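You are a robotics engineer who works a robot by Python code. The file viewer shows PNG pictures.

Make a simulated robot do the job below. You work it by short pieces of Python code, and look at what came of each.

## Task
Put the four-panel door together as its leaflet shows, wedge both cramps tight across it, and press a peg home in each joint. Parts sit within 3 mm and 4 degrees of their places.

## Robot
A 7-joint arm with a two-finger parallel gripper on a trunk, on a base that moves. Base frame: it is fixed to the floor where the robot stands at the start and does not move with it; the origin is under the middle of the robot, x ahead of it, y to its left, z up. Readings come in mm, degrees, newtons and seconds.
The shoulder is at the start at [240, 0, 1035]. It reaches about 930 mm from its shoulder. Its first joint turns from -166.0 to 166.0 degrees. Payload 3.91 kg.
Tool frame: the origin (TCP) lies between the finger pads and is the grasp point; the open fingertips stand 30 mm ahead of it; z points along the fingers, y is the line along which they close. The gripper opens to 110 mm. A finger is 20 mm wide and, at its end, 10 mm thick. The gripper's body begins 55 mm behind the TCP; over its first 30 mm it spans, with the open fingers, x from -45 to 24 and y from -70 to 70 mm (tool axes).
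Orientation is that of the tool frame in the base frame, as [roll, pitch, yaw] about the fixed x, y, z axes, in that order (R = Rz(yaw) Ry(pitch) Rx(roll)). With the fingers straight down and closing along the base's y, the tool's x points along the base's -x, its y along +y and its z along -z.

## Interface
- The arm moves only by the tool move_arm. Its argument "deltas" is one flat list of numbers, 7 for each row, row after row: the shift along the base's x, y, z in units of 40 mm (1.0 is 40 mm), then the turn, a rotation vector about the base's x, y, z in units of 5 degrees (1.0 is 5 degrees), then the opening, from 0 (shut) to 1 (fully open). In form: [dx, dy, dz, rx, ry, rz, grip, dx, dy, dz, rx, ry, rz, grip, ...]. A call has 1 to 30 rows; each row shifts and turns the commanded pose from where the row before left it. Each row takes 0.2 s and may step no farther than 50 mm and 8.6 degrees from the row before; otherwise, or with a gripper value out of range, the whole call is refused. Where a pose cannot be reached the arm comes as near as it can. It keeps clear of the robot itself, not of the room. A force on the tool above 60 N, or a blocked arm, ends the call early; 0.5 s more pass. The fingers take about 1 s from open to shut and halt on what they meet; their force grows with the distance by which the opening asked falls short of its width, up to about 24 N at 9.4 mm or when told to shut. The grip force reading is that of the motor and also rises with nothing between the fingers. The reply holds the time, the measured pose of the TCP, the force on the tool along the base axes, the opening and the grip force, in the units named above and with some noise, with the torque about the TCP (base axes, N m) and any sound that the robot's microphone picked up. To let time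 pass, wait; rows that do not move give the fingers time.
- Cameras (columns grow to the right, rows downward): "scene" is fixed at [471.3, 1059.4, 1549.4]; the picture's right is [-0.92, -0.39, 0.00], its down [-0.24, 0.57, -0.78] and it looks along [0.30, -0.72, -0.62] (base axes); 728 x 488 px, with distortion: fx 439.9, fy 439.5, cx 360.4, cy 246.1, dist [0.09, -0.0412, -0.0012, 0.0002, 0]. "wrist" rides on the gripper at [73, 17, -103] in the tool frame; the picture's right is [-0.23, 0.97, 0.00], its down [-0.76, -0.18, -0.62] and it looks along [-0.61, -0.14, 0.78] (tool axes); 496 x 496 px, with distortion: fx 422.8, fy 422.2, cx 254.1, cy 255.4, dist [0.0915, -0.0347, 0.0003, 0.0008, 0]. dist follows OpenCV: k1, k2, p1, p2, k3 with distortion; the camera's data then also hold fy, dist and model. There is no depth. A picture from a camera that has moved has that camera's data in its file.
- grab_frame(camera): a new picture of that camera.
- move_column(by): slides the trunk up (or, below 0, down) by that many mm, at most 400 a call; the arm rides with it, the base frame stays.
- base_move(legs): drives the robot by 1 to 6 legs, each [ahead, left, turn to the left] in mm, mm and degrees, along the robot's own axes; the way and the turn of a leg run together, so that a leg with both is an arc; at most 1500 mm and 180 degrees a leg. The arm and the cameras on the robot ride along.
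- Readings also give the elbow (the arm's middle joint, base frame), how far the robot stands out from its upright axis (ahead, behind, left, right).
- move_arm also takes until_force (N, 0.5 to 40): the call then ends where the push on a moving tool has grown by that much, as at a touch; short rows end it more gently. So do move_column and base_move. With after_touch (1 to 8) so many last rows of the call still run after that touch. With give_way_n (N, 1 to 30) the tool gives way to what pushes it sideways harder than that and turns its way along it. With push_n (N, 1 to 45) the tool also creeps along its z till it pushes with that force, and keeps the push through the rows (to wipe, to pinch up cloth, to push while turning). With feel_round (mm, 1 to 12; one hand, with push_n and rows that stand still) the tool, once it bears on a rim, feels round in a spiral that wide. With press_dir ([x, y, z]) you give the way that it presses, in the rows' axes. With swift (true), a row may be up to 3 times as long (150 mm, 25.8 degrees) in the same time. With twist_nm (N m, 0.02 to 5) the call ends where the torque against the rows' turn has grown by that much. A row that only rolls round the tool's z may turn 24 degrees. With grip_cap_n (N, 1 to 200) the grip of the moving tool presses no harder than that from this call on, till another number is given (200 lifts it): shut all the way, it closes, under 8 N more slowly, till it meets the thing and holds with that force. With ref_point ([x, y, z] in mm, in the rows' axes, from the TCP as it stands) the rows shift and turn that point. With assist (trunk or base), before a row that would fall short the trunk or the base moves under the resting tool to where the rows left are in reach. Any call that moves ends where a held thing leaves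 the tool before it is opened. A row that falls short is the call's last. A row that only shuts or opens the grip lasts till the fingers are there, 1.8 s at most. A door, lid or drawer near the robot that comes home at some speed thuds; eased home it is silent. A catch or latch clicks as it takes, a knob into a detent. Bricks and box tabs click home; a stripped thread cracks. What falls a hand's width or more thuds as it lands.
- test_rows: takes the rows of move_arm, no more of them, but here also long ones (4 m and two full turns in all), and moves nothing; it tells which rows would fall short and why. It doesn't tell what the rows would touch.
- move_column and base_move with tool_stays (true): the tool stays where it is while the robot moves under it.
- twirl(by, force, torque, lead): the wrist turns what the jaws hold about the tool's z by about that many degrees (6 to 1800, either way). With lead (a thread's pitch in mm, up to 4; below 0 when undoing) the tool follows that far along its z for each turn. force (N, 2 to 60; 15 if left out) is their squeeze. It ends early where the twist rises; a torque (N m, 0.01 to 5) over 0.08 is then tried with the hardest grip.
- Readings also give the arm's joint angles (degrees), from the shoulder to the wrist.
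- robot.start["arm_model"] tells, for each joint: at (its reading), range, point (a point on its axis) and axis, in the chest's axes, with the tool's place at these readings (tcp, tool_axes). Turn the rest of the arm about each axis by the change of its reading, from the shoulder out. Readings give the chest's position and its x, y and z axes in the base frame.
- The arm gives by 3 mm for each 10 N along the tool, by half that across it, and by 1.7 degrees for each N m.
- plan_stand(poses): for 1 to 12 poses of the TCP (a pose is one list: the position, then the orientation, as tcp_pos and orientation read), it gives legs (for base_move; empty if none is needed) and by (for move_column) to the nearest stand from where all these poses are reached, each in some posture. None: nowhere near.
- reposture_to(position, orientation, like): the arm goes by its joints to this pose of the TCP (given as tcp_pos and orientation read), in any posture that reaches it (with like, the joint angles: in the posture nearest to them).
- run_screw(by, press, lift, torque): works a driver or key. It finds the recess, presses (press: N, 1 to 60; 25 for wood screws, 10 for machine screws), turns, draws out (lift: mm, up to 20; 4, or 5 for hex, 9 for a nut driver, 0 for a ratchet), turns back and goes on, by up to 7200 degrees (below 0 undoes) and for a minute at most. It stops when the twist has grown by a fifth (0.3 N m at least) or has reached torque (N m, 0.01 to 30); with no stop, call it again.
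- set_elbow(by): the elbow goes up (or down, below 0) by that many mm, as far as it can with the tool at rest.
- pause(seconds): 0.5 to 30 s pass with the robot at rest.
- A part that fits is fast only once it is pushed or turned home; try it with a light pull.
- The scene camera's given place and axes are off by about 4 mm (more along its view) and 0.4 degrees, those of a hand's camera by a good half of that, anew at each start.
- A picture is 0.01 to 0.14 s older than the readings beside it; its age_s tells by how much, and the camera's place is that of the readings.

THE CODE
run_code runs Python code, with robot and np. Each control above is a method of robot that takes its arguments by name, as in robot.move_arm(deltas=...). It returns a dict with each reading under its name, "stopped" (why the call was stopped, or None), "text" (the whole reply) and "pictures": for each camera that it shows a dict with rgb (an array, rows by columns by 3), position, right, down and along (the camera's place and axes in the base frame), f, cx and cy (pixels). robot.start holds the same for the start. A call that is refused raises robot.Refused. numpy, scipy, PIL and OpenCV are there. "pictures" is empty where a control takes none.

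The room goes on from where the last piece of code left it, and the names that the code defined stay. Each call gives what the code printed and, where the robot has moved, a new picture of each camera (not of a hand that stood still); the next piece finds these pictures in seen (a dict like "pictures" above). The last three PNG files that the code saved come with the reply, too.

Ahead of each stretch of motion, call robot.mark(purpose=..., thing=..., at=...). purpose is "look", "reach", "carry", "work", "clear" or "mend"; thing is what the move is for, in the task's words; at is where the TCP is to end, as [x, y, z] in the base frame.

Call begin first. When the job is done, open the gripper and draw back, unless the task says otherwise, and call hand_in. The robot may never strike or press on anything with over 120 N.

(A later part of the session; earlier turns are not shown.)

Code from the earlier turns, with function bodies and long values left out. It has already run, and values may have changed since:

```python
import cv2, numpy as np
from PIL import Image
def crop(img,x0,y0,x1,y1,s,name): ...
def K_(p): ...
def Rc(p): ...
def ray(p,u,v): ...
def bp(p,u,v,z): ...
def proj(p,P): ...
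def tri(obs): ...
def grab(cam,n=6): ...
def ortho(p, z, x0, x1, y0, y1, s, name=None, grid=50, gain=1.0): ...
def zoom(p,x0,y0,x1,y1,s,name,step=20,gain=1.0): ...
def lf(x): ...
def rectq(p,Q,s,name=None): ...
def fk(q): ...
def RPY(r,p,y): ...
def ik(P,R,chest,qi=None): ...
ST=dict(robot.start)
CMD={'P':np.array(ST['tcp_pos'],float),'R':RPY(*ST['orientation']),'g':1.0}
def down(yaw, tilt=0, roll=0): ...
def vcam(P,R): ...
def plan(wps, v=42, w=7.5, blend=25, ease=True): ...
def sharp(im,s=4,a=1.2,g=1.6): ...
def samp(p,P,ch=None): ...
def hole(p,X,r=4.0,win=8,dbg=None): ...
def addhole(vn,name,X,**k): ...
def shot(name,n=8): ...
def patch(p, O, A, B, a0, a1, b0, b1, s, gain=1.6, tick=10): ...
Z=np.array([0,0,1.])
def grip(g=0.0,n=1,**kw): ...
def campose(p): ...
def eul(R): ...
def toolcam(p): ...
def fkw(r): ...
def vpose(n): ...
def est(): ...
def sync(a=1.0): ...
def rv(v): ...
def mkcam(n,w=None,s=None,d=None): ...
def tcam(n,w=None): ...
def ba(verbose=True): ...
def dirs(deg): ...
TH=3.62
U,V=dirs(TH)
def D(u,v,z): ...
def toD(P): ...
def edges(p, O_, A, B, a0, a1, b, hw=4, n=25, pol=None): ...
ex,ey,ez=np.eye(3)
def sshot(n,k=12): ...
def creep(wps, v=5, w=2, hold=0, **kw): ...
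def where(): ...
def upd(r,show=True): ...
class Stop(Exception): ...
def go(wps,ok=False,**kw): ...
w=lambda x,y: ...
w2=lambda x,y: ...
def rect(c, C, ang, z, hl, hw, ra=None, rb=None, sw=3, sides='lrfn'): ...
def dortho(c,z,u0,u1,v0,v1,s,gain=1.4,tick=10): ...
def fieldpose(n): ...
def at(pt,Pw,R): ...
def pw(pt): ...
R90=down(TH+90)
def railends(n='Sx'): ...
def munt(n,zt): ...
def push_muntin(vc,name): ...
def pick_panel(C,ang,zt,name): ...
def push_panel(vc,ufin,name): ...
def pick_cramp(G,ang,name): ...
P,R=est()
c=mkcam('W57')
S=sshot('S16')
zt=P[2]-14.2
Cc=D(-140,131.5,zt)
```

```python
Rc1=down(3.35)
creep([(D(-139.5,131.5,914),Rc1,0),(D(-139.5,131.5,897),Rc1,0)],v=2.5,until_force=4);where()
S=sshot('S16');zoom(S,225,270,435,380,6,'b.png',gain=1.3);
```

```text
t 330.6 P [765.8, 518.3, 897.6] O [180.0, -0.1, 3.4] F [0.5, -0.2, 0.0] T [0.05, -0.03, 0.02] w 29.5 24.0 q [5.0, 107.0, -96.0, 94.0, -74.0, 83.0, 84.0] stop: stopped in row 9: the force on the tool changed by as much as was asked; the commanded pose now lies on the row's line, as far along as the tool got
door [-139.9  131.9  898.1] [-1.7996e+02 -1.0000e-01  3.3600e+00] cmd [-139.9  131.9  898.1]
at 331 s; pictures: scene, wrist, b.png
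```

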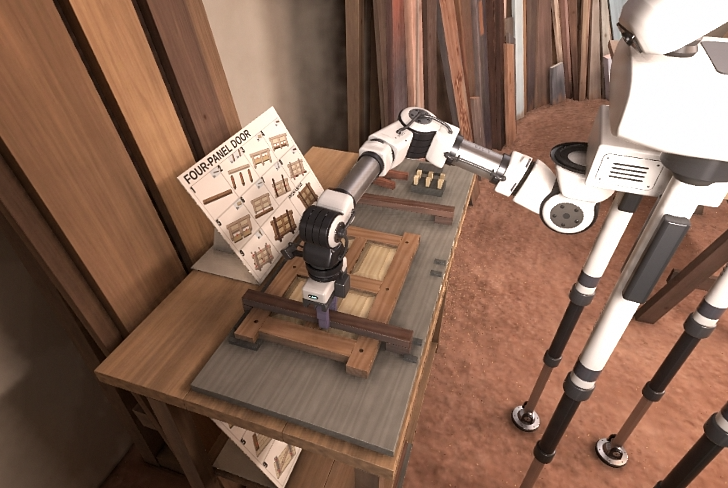

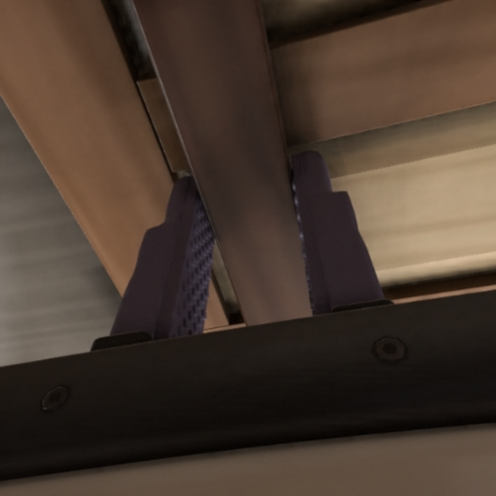

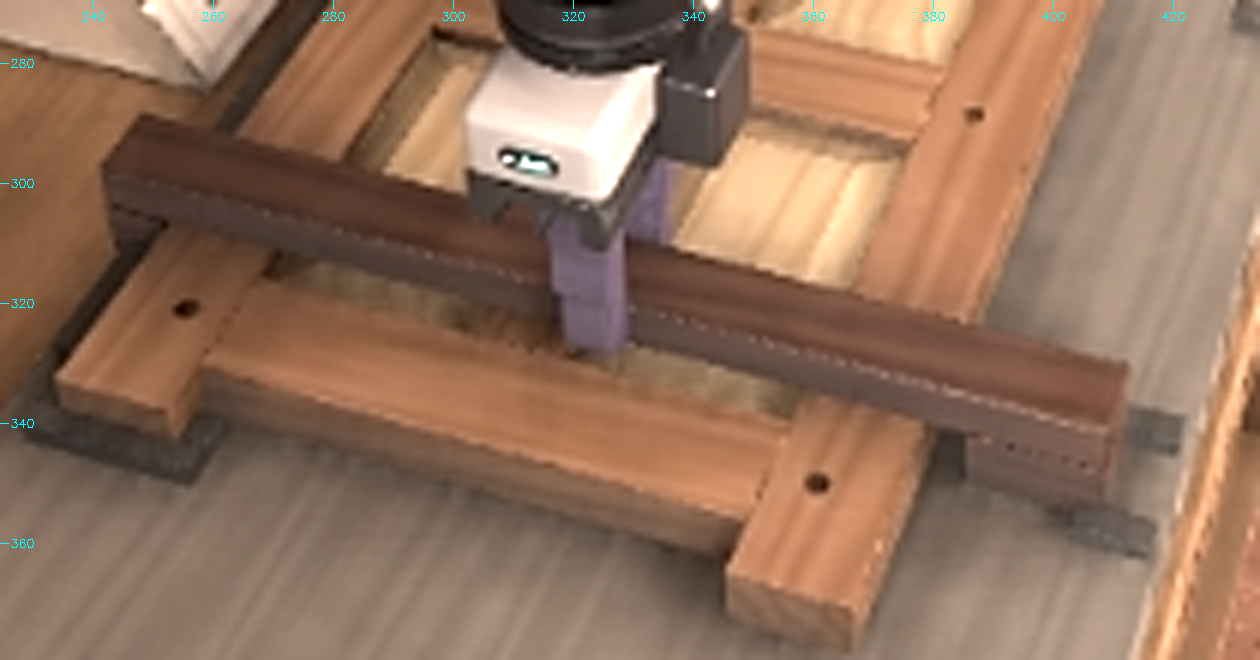

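```python
creep([(D(-147,131.7,898.4),None,0)],v=1.2,until_force=4);where()
```

```text
t 332.0 P [762.6, 519.1, 897.3] O [-179.9, -0.1, 3.4] F [0.3, 0.5, 0.5] T [0.03, -0.08, 0.05] w 29.5 24.1 q [5.0, 107.0, -96.0, 94.0, -74.0, 83.0, 84.0] stop: stopped in row 4: the force on the tool changed by as much as was asked; the commanded pose now lies on the row's line, as far along as the tool got
door [-142.6  132.2  897.4] [-1.7993e+02 -9.0000e-02  3.4000e+00] cmd [-142.6  132.2  897.4]
at 332 s; pictures: scene, wrist
```

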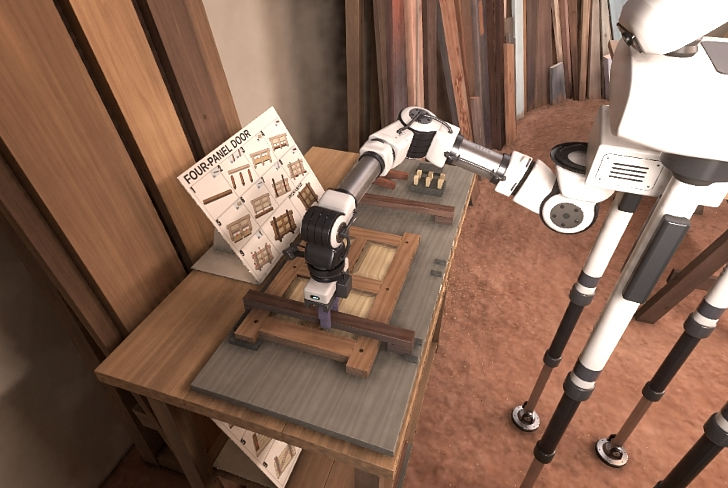

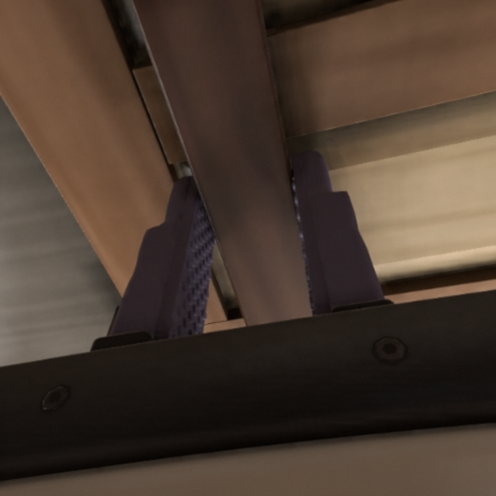

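```python
robot.mark(purpose='clear',thing='left cramp',at=D(-143,132,940).round().tolist())
grip(.42)
robot.mark(purpose='reach',thing='right cramp',at=D(-144,-326,897).round().tolist())
go([(D(-142.6,132,940),None,.42),(D(-150,0,975),None,.45),(D(-185,-328,992),down(6),.5)],v=44,hold=1)
shot('W58');c=mkcam('W58');S=sshot('S17')
Image.fromarray(np.hstack([dortho(c,884,-345,-110,-400,-260,4.2,gain=1.7),np.pad(dortho(S,884,-345,70,-400,-290,2.36,gain=1.5,tick=20),((0,8),(0,0),(0,0)))[:987]])).save('a.png')
A,B=dirs(6);Cc=D(-144,-326,884);print(edges(c,Cc,A,B,-140,0,14.5,hw=3),edges(c,Cc,A,B,-140,0,-14.5,hw=3),edges(c,Cc,B,A,-8,8,-173,hw=6),edges(S,Cc,B,A,-8,8,-173,hw=6),edges(S,Cc,B,A,-8,8,190,hw=6))
```

```text
t 332.8 P [762.5, 519.2, 897.3] O [-179.9, -0.1, 3.4] F [0.7, 1.3, -0.7] T [-0.01, 0.01, -0.02] w 46.7 0.0 q [5.0, 107.0, -96.0, 94.0, -74.0, 83.0, 84.0] stop: None
    ['mean force: [0.25, -0.17, 0.01]']
t 336.5 P [750.7, 56.3, 991.1] O [179.8, 0.0, 5.8] F [0.1, 1.0, 0.2] T [0.0, -0.01, 0.0] w 60.4 0.1 q [76.0, 103.0, -72.0, 118.0, -70.0, 99.0, 40.0] stop: None
[12.85 -0.17  0.15] [-15.93  -0.71   0.17] [-1.7101e+02  2.6100e+00  1.0000e-01] [-1.7474e+02 -3.5200e+00  1.2000e-01] [190.87  -1.5    0.22]
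at 337 s; pictures: scene, wrist, a.png
```

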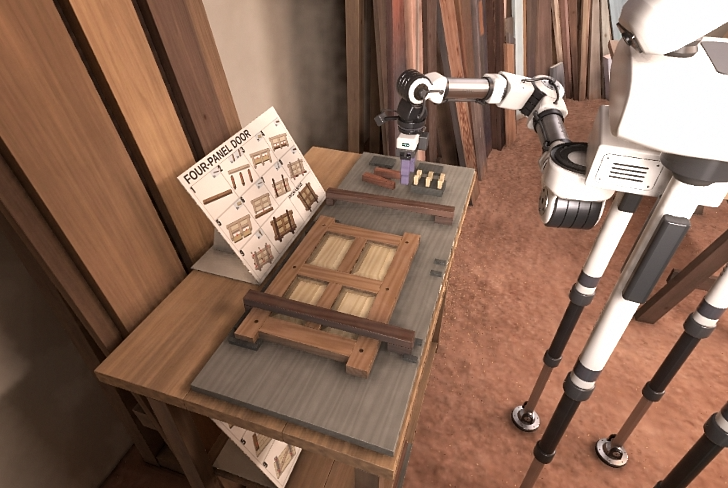

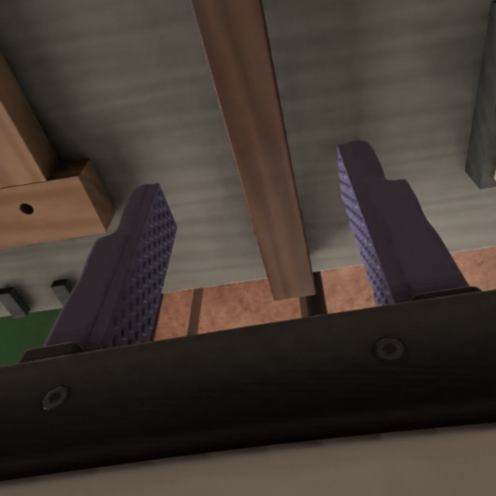

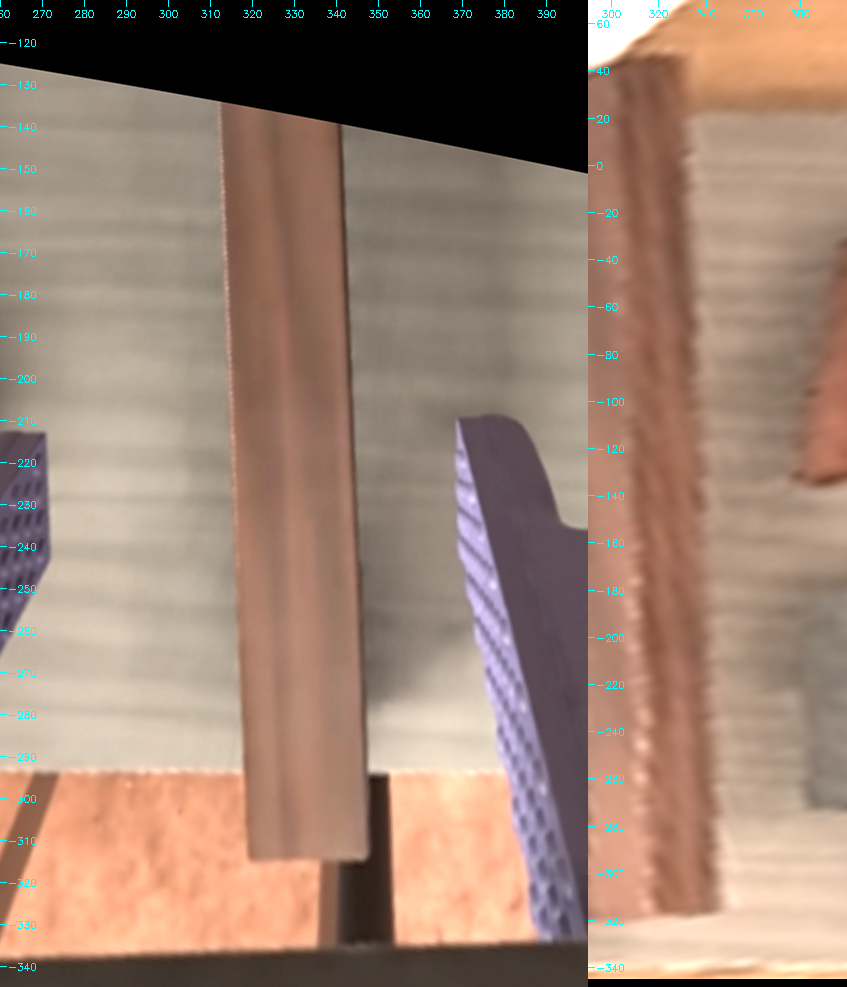

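```python
Pg=pick_cramp(D(-143.2,-327.2,0),5.6,'W59');du=toD(Pg)[0]+143.2;zg=Pg[2];print(du,zg)
sync(.7)
robot.mark(purpose='carry',thing='right cramp',at=D(-143,-128.5,898).round().tolist())
go([(D(-142,-318,zg+38),None,0),(D(-138.7+du,-145,zg+38),down(3.5),0),(D(-138.7+du,-128.5,zg+30),None,0),(D(-138.7+du,-128.5,zg+19),None,0)],v=22,hold=1)
sync(.7);where();P,R=est()
shot('W60');S=sshot('S18');zt=P[2]-(zg-884)
Cc=D(-140,-128.5,zt)
for r in((-175,-80),(70,180)): print([ (e[0]+np.mean(r)*np.radians(e[1])).round(2) for e in(edges(S,Cc,U,V,*r,15,hw=4),edges(S,Cc,U,V,*r,-15,hw=4))])
Image.fromarray(dortho(S,zt,-345,70,-180,-80,3,gain=1.5,tick=20)).save('a.png')
```

```text
t 338.4 P [789.7, 58.8, 906.1] O [179.8, 0.0, 5.8] F [-0.1, -0.5, 0.6] T [0.0, 0.01, 0.02] w 46.4 0.1 q [72.0, 98.0, -83.0, 116.0, -80.0, 93.0, 39.0] stop: None
t 339.4 P [793.2, 59.4, 898.9] O [179.8, 0.0, 5.8] F [0.4, 0.5, -0.9] T [0.03, 0.0, 0.03] w 46.4 0.0 q [71.0, 98.0, -84.0, 116.0, -81.0, 92.0, 39.0] stop: None
t 340.6 P [793.2, 59.6, 899.0] O [179.8, 0.0, 5.8] F [0.4, -0.8, -0.2] T [-0.03, -0.04, -0.01] w 29.7 23.7 q [71.0, 98.0, -84.0, 116.0, -81.0, 92.0, 39.0] stop: None
    ['mean force: [-0.27, 0.11, 0.09]']
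door [-141.5 -327.8  898.6] [1.799e+02 3.000e-02 5.830e+00] cmd [-143.2 -327.2  897. ]
t 342.1 P [792.6, 63.4, 919.1] O [179.8, 0.0, 5.8] F [0.7, 0.1, -3.1] T [-0.01, 0.02, -0.01] w 29.7 24.0 q [71.0, 99.0, -82.0, 115.0, -78.0, 93.0, 39.0] stop: None
    ['mean force: [-0.07, 0.33, -1.74]']
14.636240077451475 [14.77  0.34  0.1 ] [-14.21   0.7    0.13]
1.7110911799221924 898.6362400774515
t 345.1 P [781.8, 258.2, 916.6] O [-179.7, -0.2, 3.6] F [0.3, -0.2, -2.1] T [-0.02, -0.04, -0.01] w 29.7 23.9 q [46.0, 103.0, -84.0, 117.0, -76.0, 89.0, 67.0] stop: None
door [-139.3 -129.7  916.6] [-179.63   -0.18    3.59] cmd [-138.6 -129.4  916.9]
[np.float64(14.35), np.float64(-13.4)]
[np.float64(12.99), np.float64(-14.85)]
at 345 s; pictures: scene, wrist, a.png
```

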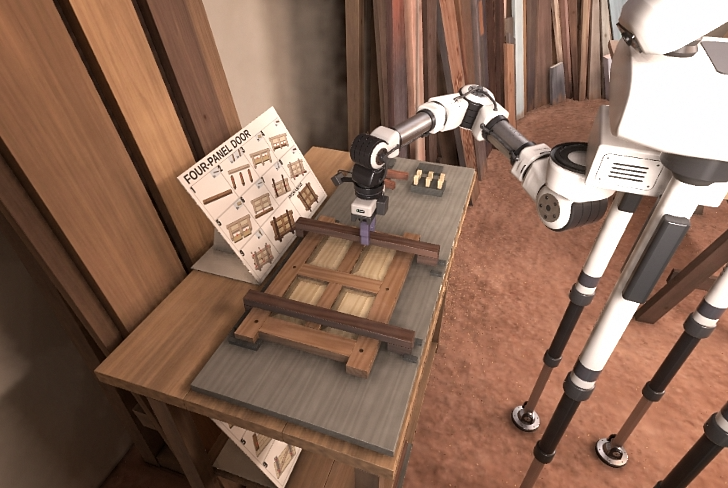

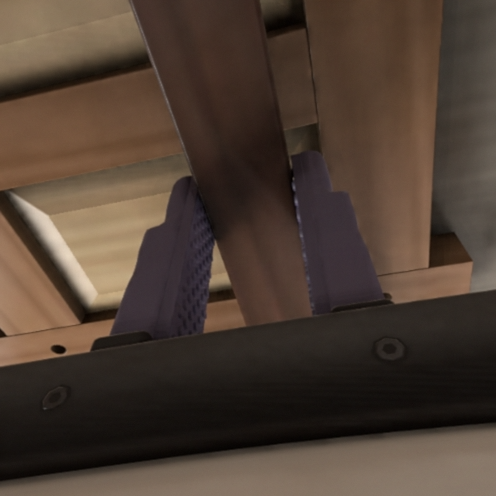

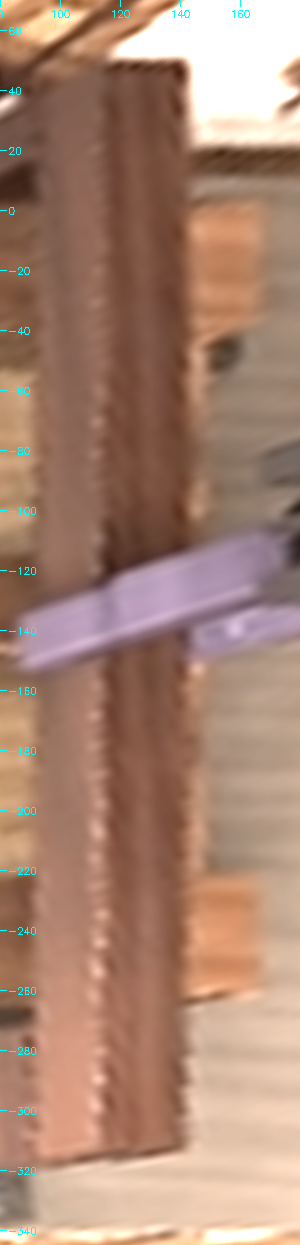

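```python
Rc2=down(3.65)
creep([(D(-138,-128.7,913),Rc2,0),(D(-138,-128.7,895.5),Rc2,0)],v=2.5,until_force=4);where()
if CMD['P'][2]>zg+1.5: raise Stop('high')
c_=toD(CMD['P'])
creep([(D(-146,c_[1],c_[2]+.3),None,0)],v=1.2,until_force=4);where()
S=sshot('S19');zoom(S,285,195,460,290,7,'b.png',gain=1.2);
```

```text
t 347.7 P [786.0, 259.2, 898.6] O [179.5, 0.1, 3.6] F [0.3, 0.5, -0.7] T [0.01, 0.01, -0.02] w 29.7 24.2 q [46.0, 102.0, -87.0, 117.0, -78.0, 88.0, 68.0] stop: stopped in row 9: the force on the tool changed by as much as was asked; the commanded pose now lies on the row's line, as far along as the tool got
door [-136.6 -127.9  898.5] [1.7962e+02 1.3000e-01 3.4900e+00] cmd [-136.6 -127.9  898.5]
t 349.3 P [782.0, 259.9, 897.8] O [179.6, 0.0, 3.6] F [0.3, -0.8, -0.6] T [0.01, -0.07, 0.04] w 29.7 23.9 q [46.0, 102.0, -87.0, 118.0, -78.0, 88.0, 68.0] stop: stopped in row 6: the force on the tool changed by as much as was asked; the commanded pose now lies on the row's line, as far along as the tool got
door [-139.8 -127.5  898.1] [1.7969e+02 4.0000e-02 3.5100e+00] cmd [-139.8 -127.5  898.1]
at 349 s; pictures: scene, wrist, b.png
```

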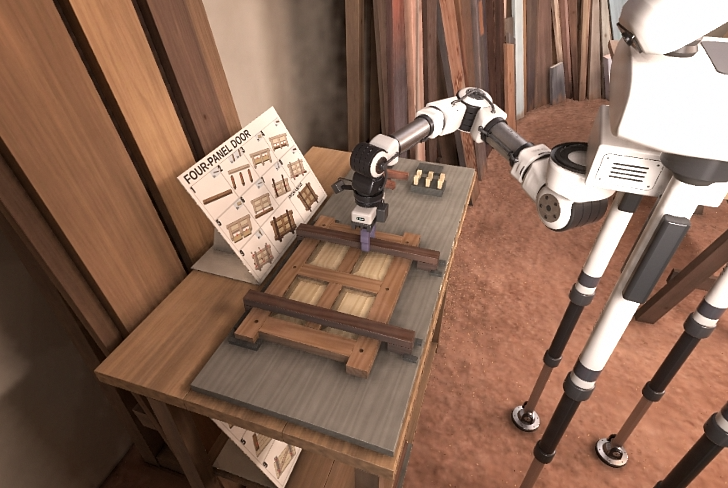

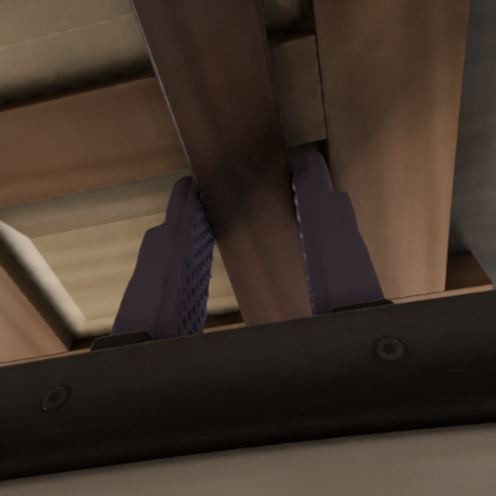

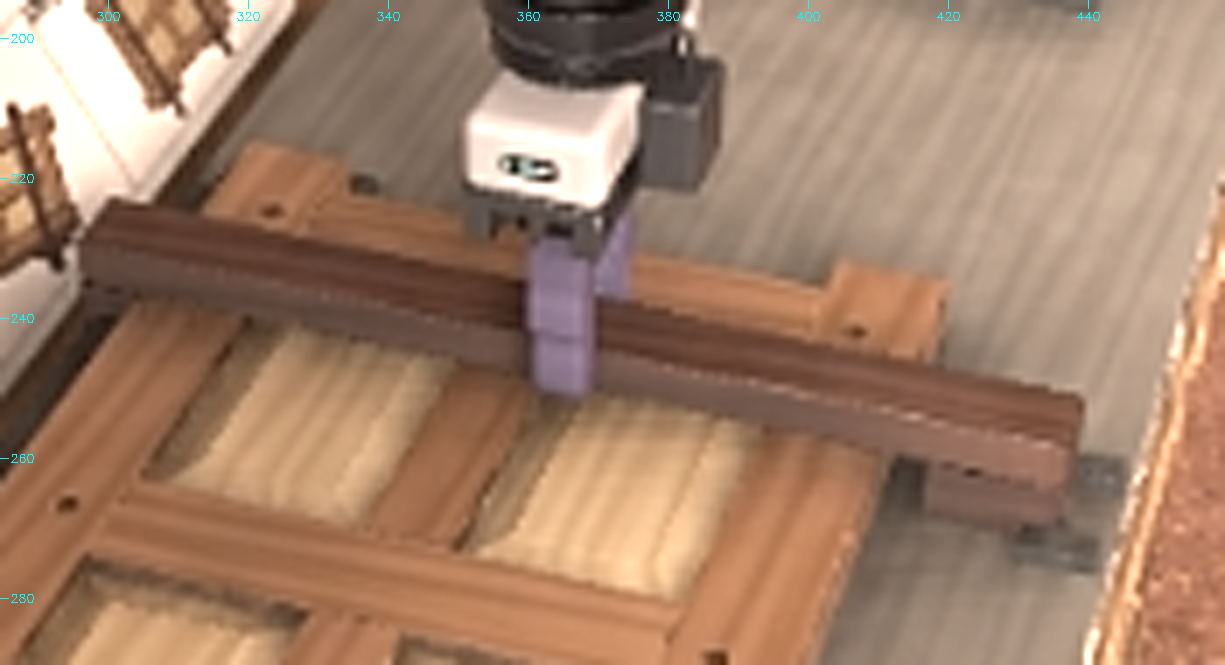

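```python
def ob(n,x,y,z): c=mkcam(n);return (c,*proj(c,[x,y,z])[0])
print(tri([ob('W46',914,-140.2,864),ob('W43',920.7,-148.2,885),ob('W40',913.5,-136.4,863.3)]))
print(tri([ob('W46',805.8,-131.3,864),ob('W43',822,-140.3,885),ob('W20',802.2,-128.8,863),ob('W22',809,-134.7,890)]))
print(tri([ob('W20',825.5,-60.3,863),ob('W22',829.5,-74,890)]))
ims=[ortho(mkcam(n),861,790,950,-160,-40,3.6,grid=10,gain=1.6) for n in('W40','W43','W20')]
Image.fromarray(np.hstack(ims)).save('a.png')
c=mkcam('W20')
Image.fromarray(np.hstack([ortho(mkcam('W20'),860,640,700,10,70,8,grid=10,gain=3),ortho(mkcam('W18'),860,640,700,10,70,8,grid=10,gain=3)])).save('b.png')
S=mkcam('S19')
Image.fromarray(np.vstack([patch(S,D(0,vv,0),U,Z,-330,-230,830,892,9,gain=1.5) for vv in(147.2,-112.5)])).save('c.png')
```

```text
(array([ 912.51355295, -138.96854104,  860.35255328]), [array([0.6, 0.1]), array([-0.7, -0.7]), array([-0.4,  0.1])])
(array([ 801.54005019, -129.64344458,  860.17417749]), [array([0.4, 0.8]), array([-1. , -0.2]), array([-0.6, -0.7]), array([ 1.2, -0. ])])
(array([824.55319867, -60.71420853, 859.63216052]), [array([0., 0.]), array([-0. , -0.1])])
at 349 s; pictures: a.png, b.png, c.png
```

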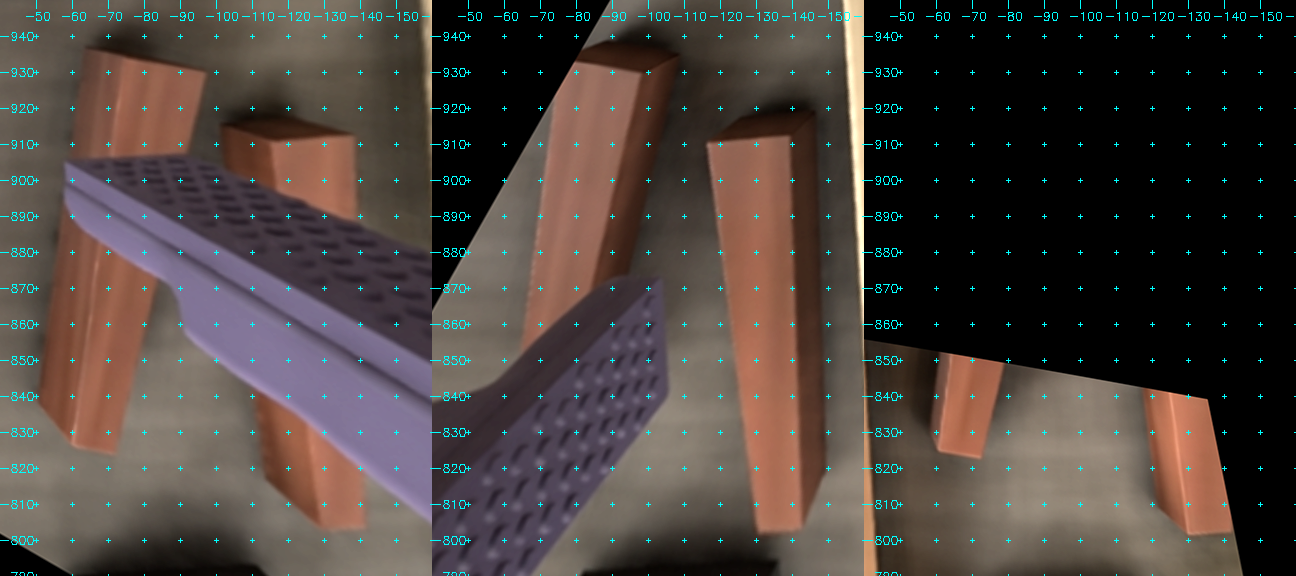

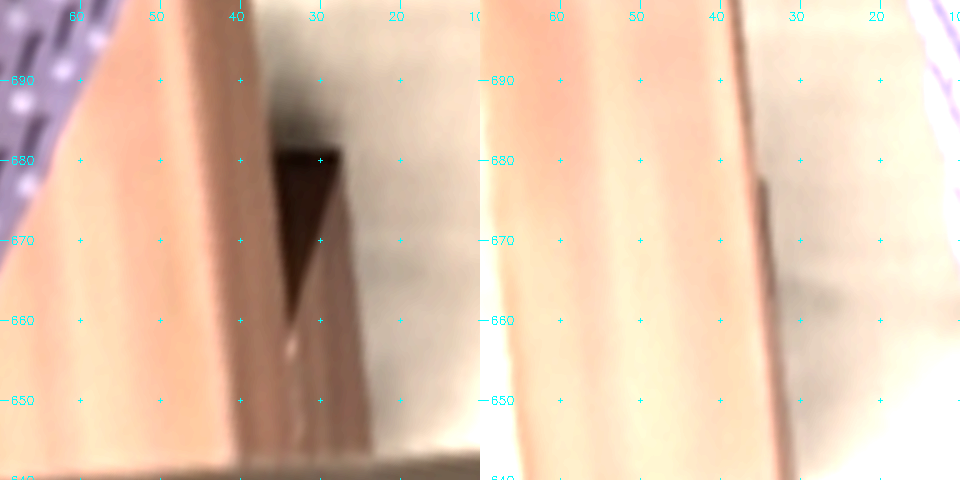

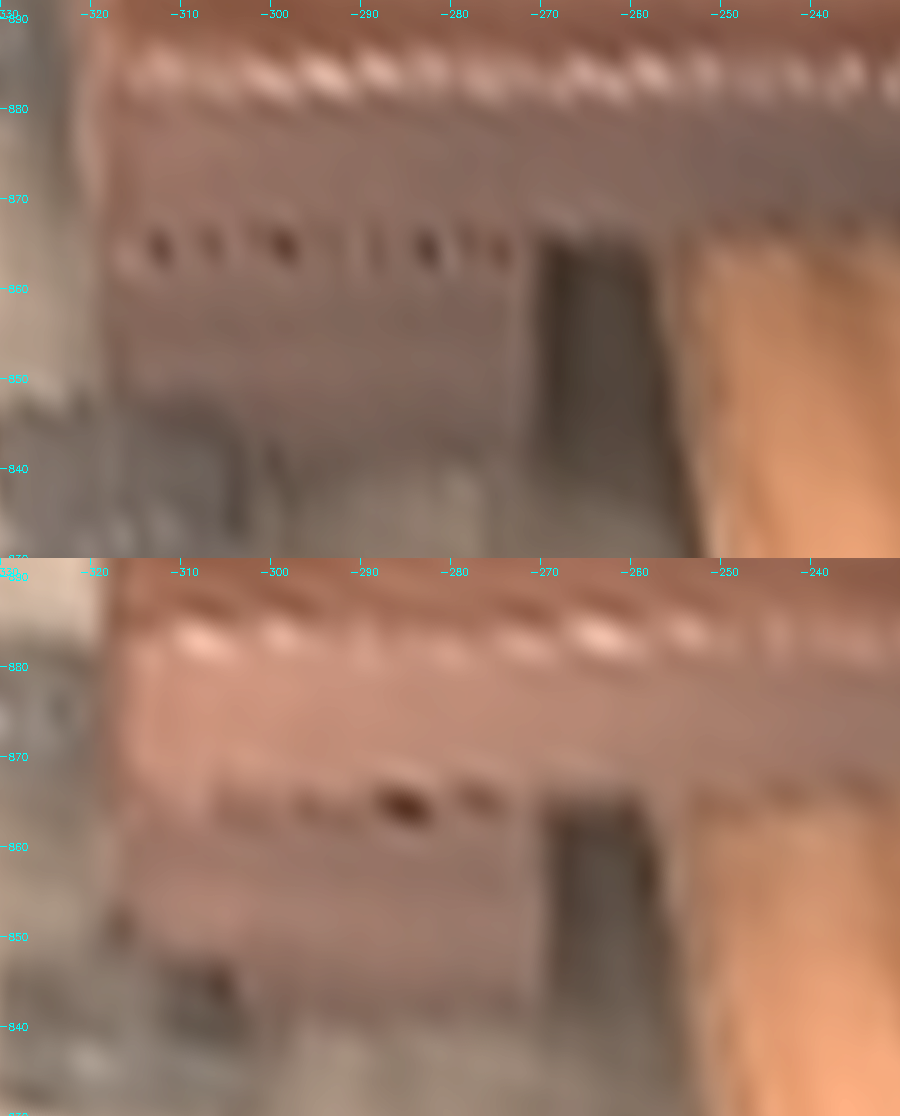

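```python
robot.mark(purpose='clear',thing='right cramp',at=D(-140,-128,940).round().tolist())
grip(.42)
robot.mark(purpose='reach',thing='first wedge',at=[915,-82,872])
wps=[(D(-140,-127.5,940),None,.42),((800,200,965),down(40),.4),((850,60,965),down(100),.35),((890,-60,950),down(160),.33),((905,-81,935),down(170),.33)]
go(wps,w=8.2,test=True)
```

```text
t 350.1 P [781.6, 259.6, 896.7] O [179.6, 0.0, 3.6] F [-0.3, -0.3, -0.7] T [-0.01, 0.01, 0.01] w 46.6 0.1 q [46.0, 102.0, -87.0, 118.0, -78.0, 87.0, 68.0] stop: None
    ['mean force: [-0.28, -0.25, 0.44]']
24 every row is in reach
at 350 s; pictures: scene, wrist
```

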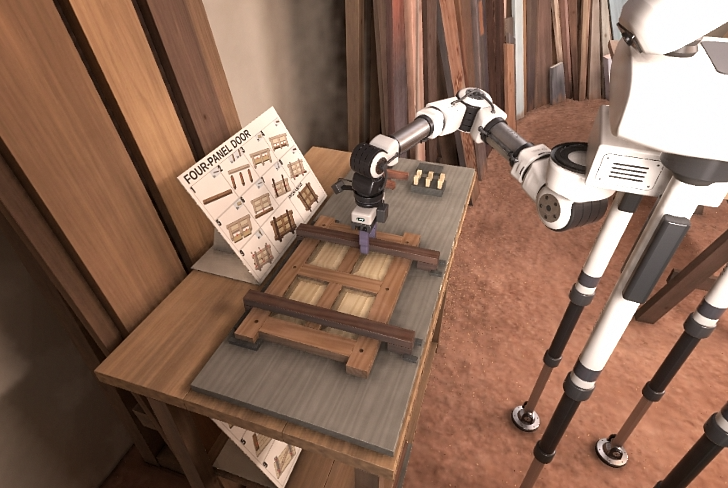

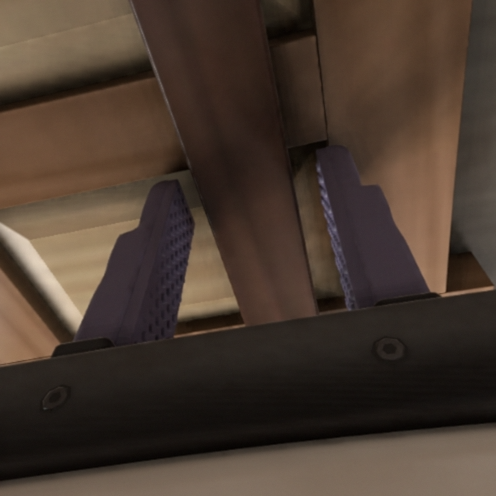

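```python
print(ik(np.array([905,-81,935]),down(170),np.array(ST['chest position']),np.array([62,100,-88,75,-82,95,-160.])))
```

```text
(array([  64.28986464,  100.98835066,  -87.41871061,   79.38455479,
        -79.64558332,   94.51261974, -154.24118023]), np.float64(0.002473373643187236))
at 350 s; pictures: none, as the robot has not moved
```

```python
wps[-2]=((862,-55,955),down(158),.33);wps[-1]=((868,-75,942),down(170),.33)
go(wps,w=8.2,hold=1)
shot('W61');c=mkcam('W61')
ortho(c,860,805,950,-155,-40,7,'a.png',grid=10,gain=1.6)
Cw=np.array([878,-76,860.]);A,B=dirs(-10)
print(edges(c,Cw,A,B,-45,45,9,hw=5),edges(c,Cw,A,B,-45,45,-9,hw=5),edges(c,Cw,B,A,-9,9,55,hw=4),edges(c,Cw,B,A,-4,4,-55,hw=4))
```

```text
t 355.4 P [866.2, -74.0, 940.6] O [179.8, -0.1, 170.0] F [-0.4, -0.4, -0.8] T [0.0, -0.01, 0.02] w 36.1 0.0 q [70.0, 98.0, -82.0, 89.0, -82.0, 98.0, -150.0] stop: None
[10.52  2.12  0.05] [-8.33 -3.24  0.04] [5.534e+01 9.000e-02 5.000e-02] [-56.06 -17.76   1.22]
at 355 s; pictures: scene, wrist, a.png
```

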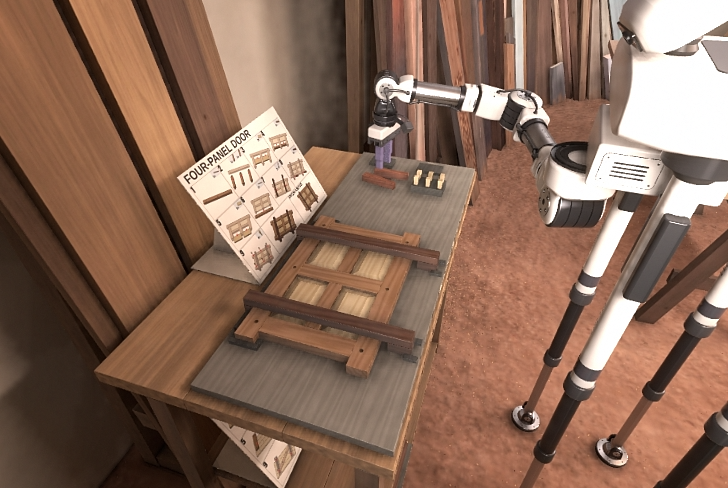

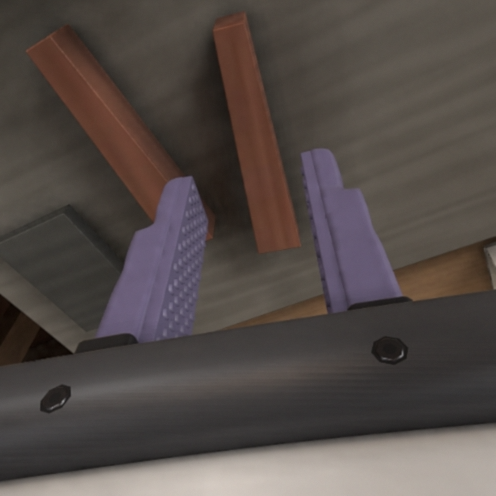

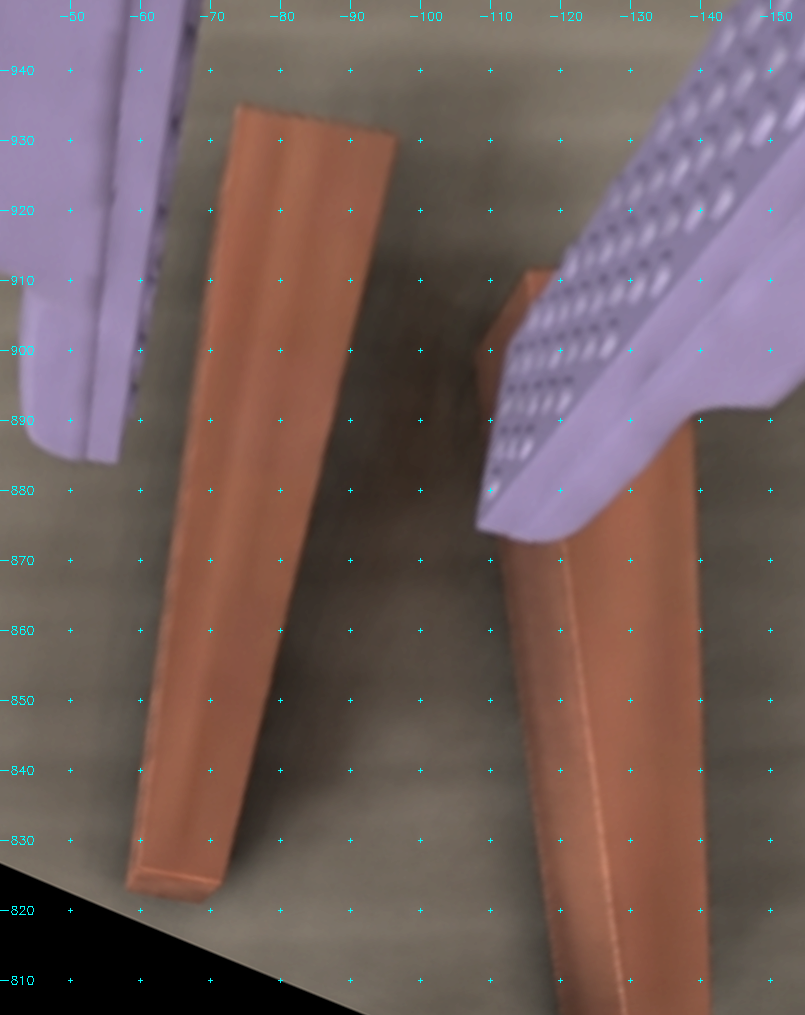

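```python
def pick_wedge(G,ang,name):
    sync(.7)
    go([((G[0],G[1],915),down(ang),.29),((G[0],G[1],895),None,.29)],v=26)
    sync(.6)
    creep([((G[0],G[1],872.6),down(ang),.29)],v=5,until_force=5)
    if ST['stopped']: raise Stop('touch')
    grip(0,n=2);Pg,Rg=est();print(Pg.round(1),eul(Rg));zt=Pg[2]-860
    sync(.6);go([(CMD['P']+[0,0,25],None,0)],v=10,hold=1)
    shot(name);Image.fromarray(patch(tcam(name),(0,0,zt),ey,ex,-30,30,-45,65,9,gain=2,tick=5)).save('a.png')
    return Pg,zt
Pg,zt=pick_wedge((915.3,-82.0),169.8,'W62')
t=tcam('W62');print(edges(t,(0,0,zt),ex,ey,15,52,9,hw=3),edges(t,(0,0,zt),ex,ey,15,52,-9,hw=3),edges(t,(0,0,zt),ey,ex,-7,7,-18,hw=5))
```

```text
t 356.9 P [914.2, -84.1, 894.4] O [179.9, -0.1, 170.0] F [-0.6, -0.3, 0.2] T [0.01, 0.0, 0.02] w 32.4 0.0 q [63.0, 95.0, -86.0, 78.0, -86.0, 94.0, -154.0] stop: None
t 358.2 P [916.4, -81.8, 872.3] O [179.9, -0.1, 170.0] F [-1.1, 0.0, -1.0] T [0.0, -0.04, 0.0] w 32.4 0.0 q [63.0, 93.0, -88.0, 78.0, -87.0, 93.0, -154.0] stop: None
t 359.2 P [916.3, -81.6, 872.4] O [-179.6, 0.2, 170.0] F [-0.5, 0.6, -0.2] T [0.0, 0.0, -0.02] w 21.6 24.4 q [63.0, 93.0, -88.0, 79.0, -88.0, 93.0, -154.0] stop: None
    ['mean force: [-0.31, -0.12, 0.02]']
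[916.7 -81.7 872.6] [-179.59    0.22  169.93]
t 360.5 P [915.7, -82.4, 898.0] O [-179.6, 0.2, 170.0] F [-0.2, 0.0, -0.6] T [-0.01, -0.06, -0.01] w 21.6 23.5 q [63.0, 95.0, -86.0, 78.0, -86.0, 94.0, -154.0] stop: None
[11.84 -2.81  0.07] [-11.16   2.2    0.03] [-17.16  -0.3    0.04]
at 361 s; pictures: scene, wrist, a.png
```

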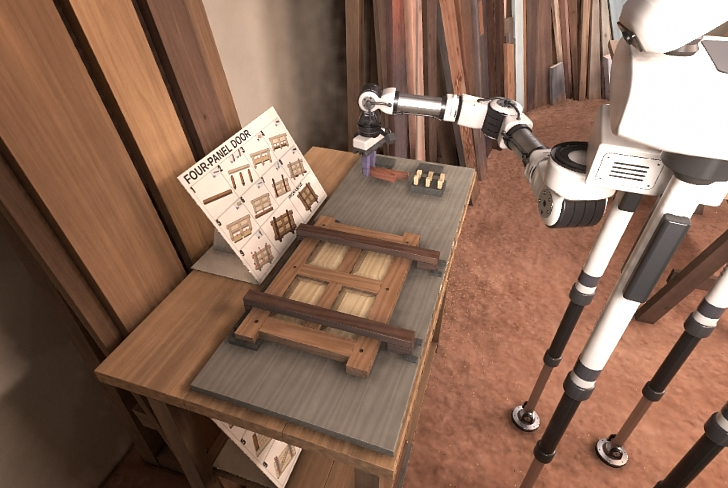

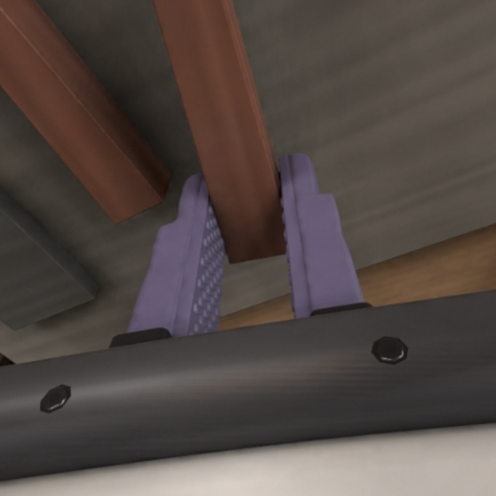

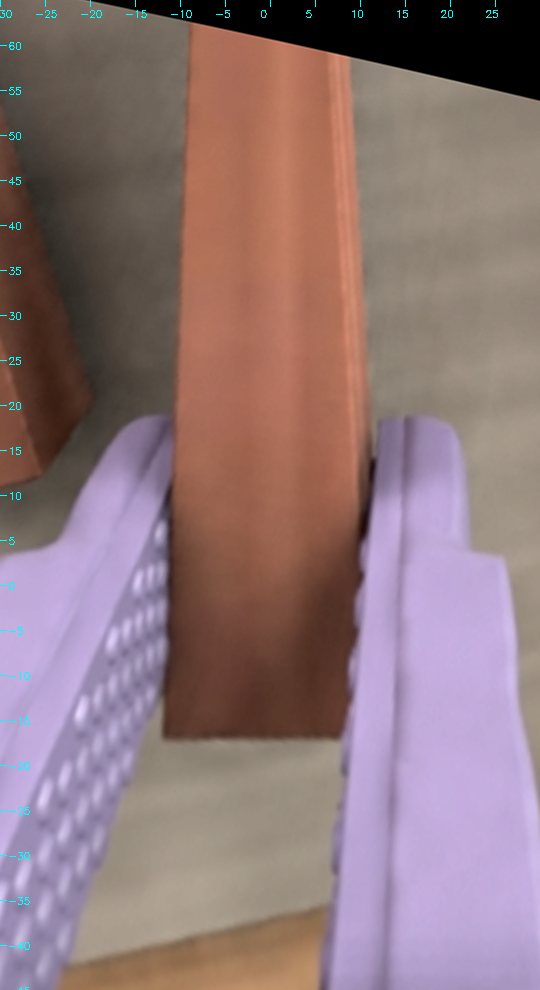

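```python
WT=np.array([92.6,-1.6,0]);WB=np.array([-17.2,-.3,0]);Rw=down(TH+90-11.7);zg=872.6
print(toD(at(WT,D(-263,110,zg),Rw)),toD(at(WT,D(-263,131,zg),Rw)))
sync(.7)
robot.mark(purpose='carry',thing='first wedge, left cramp',at=at(WT,D(-263,131,zg),Rw).round().tolist())
go([((908,-70,930),None,0),((800,120,935),down(130),0),(D(-262,-70,930),Rw,0),(at(WT,D(-264.5,105,905),Rw),Rw,0),(at(WT,D(-264.5,108,zg+5),Rw),Rw,0)],v=28,w=7,hold=1)
sync(.7);print(pw(WT),pw(WB))
creep([(at(WT,D(-263,111,zg+.4),Rw),Rw,0)],v=3,hold=1,until_force=5);print(pw(WT),pw(WB))
S=sshot('S20');zoom(S,350,270,440,380,9,'b.png',gain=1.2);
```

```text
[-280.21134705   18.99950806  872.6       ] [-280.21134705   39.99950806  872.6       ]
t 365.8 P [631.4, 393.9, 876.5] O [179.8, -0.3, 81.8] F [0.8, 1.0, -0.5] T [0.03, 0.02, -0.01] w 21.6 24.0 q [25.0, 108.0, -90.0, 132.0, -77.0, 78.0, 24.0] stop: None
[-263.9  106.9  876.5] [-285.2   -0.9  876. ]
t 366.9 P [632.2, 399.8, 872.5] O [179.8, -0.3, 81.8] F [0.0, -0.6, -0.5] T [-0.04, 0.01, -0.01] w 21.6 24.1 q [24.0, 108.0, -90.0, 131.0, -77.0, 78.0, 24.0] stop: None
[-262.3  112.5  872.8] [-283.6    4.7  872.3]
at 367 s; pictures: scene, wrist, b.png
```

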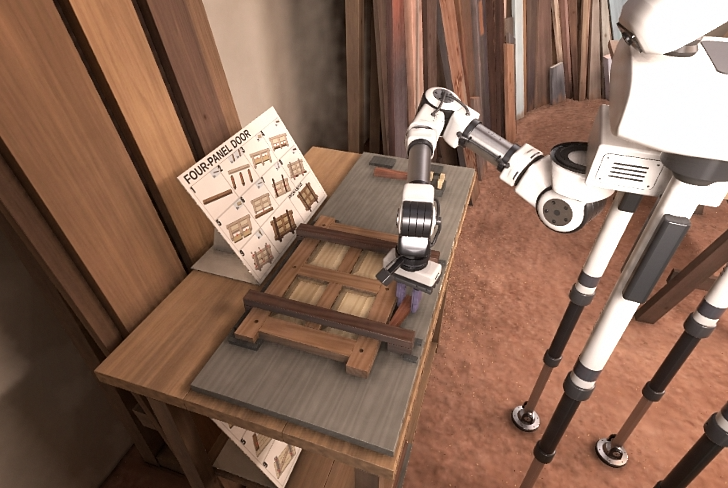

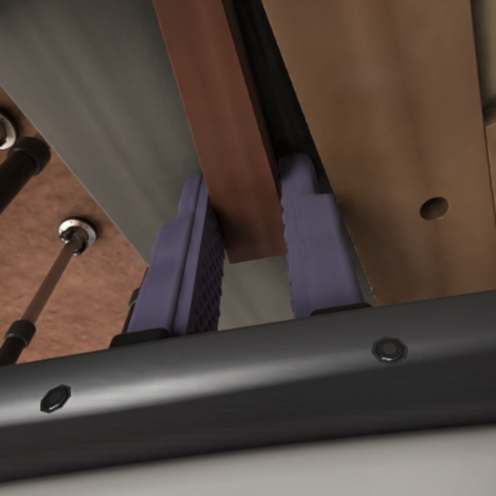

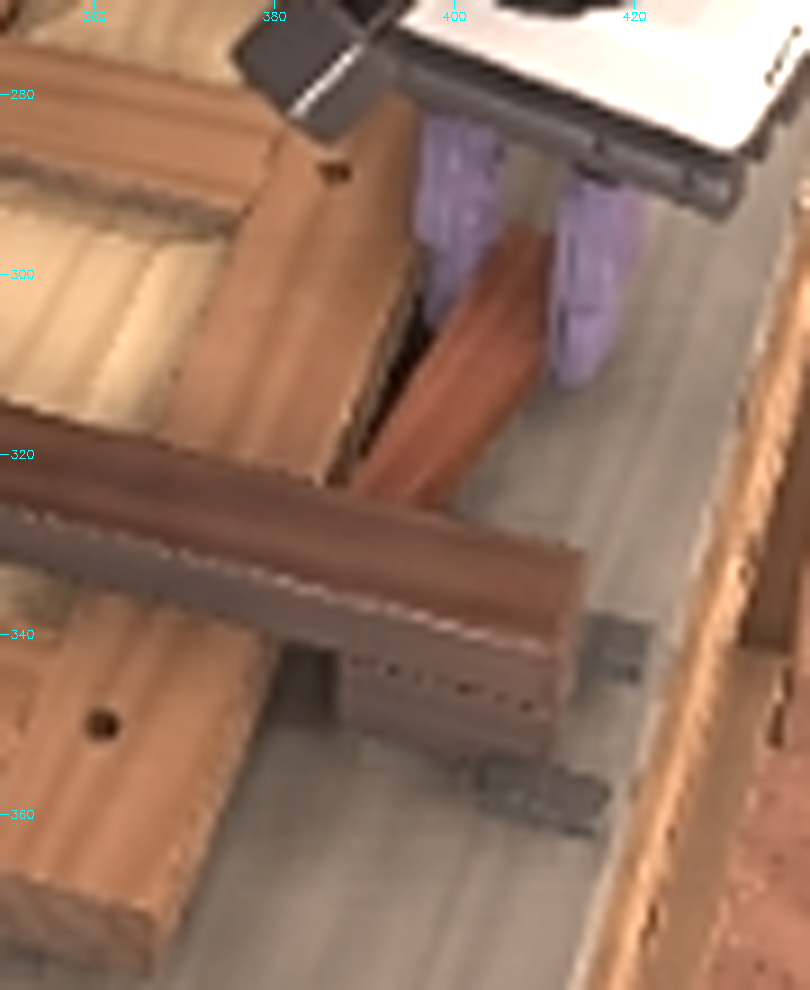

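```python
creep([(at(WT,D(-263.3,130,zg+.3),Rw),Rw,0)],v=3,until_force=4);print(pw(WT),pw(WB));B0=pw(WB)
if ST['stopped']: raise Stop('force')
sync(.7);grip(.25);u,v,z=toD(CMD['P'])
robot.mark(purpose='work',thing='drive the left wedge',at=D(-266,70,874).round().tolist())
go([(D(u,v,897),None,.25),(D(u-2,v-14,901),down(TH+85),.1),(D(B0[0],B0[1]-17,898),R90,0),(D(B0[0],B0[1]-17,875),None,0)],v=14,hold=1)
sync(.6);where()
shot('W63');c=mkcam('W63');Image.fromarray(dortho(c,860,-310,-220,-30,80,8,gain=1.8)).save('a.png')
```

```text
t 368.8 P [630.0, 416.3, 872.3] O [179.9, -0.1, 81.8] F [0.0, -0.9, -1.2] T [-0.1, 0.02, -0.03] w 21.6 24.5 q [21.0, 108.0, -91.0, 129.0, -77.0, 78.0, 25.0] stop: None
[-264.1  129.3  872.8] [-285.3   21.6  872.7]
t 369.7 P [630.1, 416.4, 872.4] O [179.8, -0.1, 81.8] F [-0.2, 0.3, -0.4] T [0.02, 0.02, 0.02] w 27.5 0.1 q [21.0, 108.0, -91.0, 129.0, -77.0, 78.0, 25.0] stop: None
    ['mean force: [-0.22, -0.19, -0.33]']
t 371.7 P [629.3, 382.4, 876.1] O [179.9, -0.3, 93.8] F [-1.1, 0.4, 0.1] T [0.01, 0.02, -0.02] w 0.0 18.6 q [27.0, 106.0, -89.0, 134.0, -77.0, 80.0, 11.0] stop: None
door [-284.4    5.4  875.9] [ 1.7996e+02 -1.5000e-01  9.3710e+01] cmd [-284.7    5.1  875.6]
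at 372 s; pictures: scene, wrist, a.png
```

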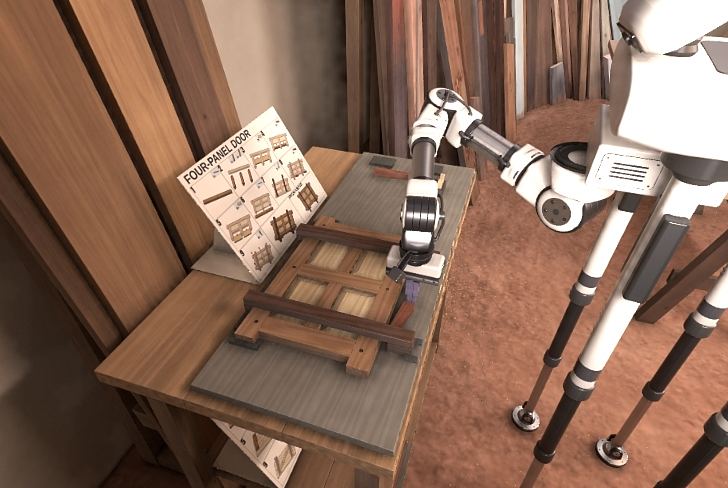

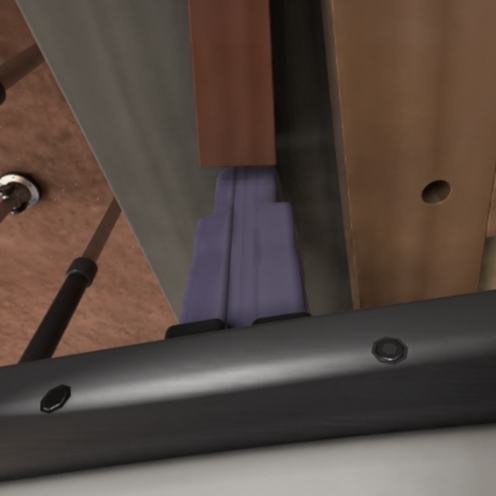

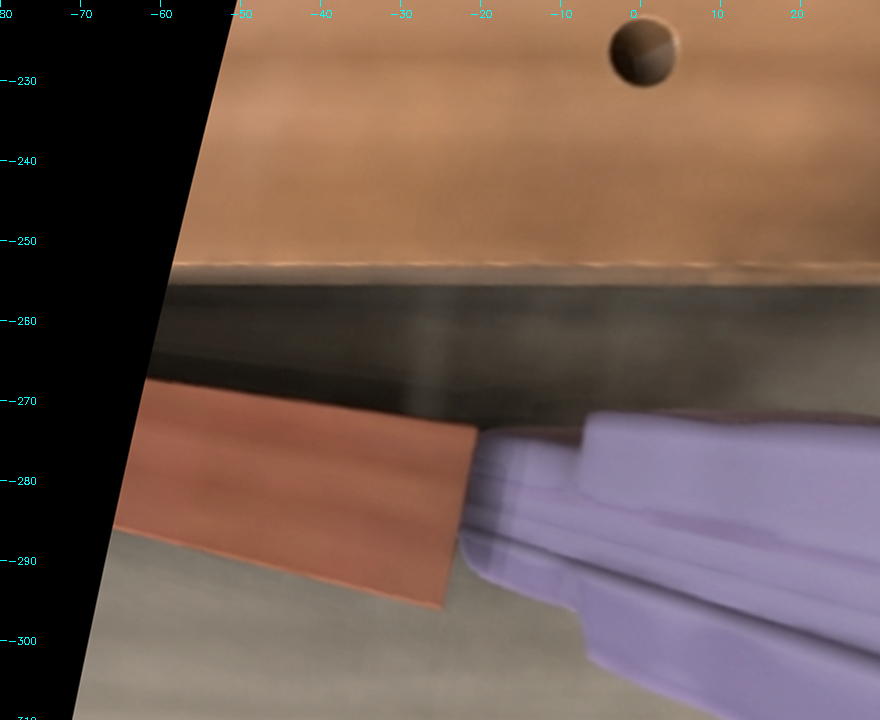

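```python
creep([(D(-284,10.5,875),R90,0),(D(-267,42,875),None,0),(D(-266.5,88,875),None,0)],v=4,until_force=8);where()
shot('W64');c=mkcam('W64');P=toD(c['P']);Image.fromarray(dortho(c,860,-310,-220,P[1]-30,P[1]+80,8,gain=1.8)).save('a.png')
def doorholes(n='Sx'):
    S=sshot(n);o=[[toD(hole(S,D(u,v+dv,863.3),win=3)[0]).round(1)[:2].tolist() for v in(179.7,1,-177.7)] for u,dv in((0,0),(-227.5,1))];print('far',o[0],'near',o[1])
doorholes();zoom(mkcam('Sx'),330,290,440,385,9,'b.png',gain=1.2);
```

```text
t 376.5 P [643.7, 453.1, 876.4] O [-179.9, 0.1, 93.6] F [1.3, -1.8, 0.8] T [-0.02, 0.01, -0.01] w 0.0 19.1 q [15.0, 106.0, -92.0, 123.0, -77.0, 80.0, 12.0] stop: stopped in row 22: the force on the tool changed by as much as was asked; the commanded pose now lies on the row's line, as far along as the tool got
door [-265.7   74.5  876. ] [-1.799e+02  1.100e-01  9.359e+01] cmd [-265.7   74.5  876. ]
far [[-0.1, 179.7], [-0.1, 1.0], [0.2, -177.7]] near [[-227.3, 181.0], [-229.7, -1.7], [-228.8, -180.8]]
at 377 s; pictures: scene, wrist, a.png, b.png
```

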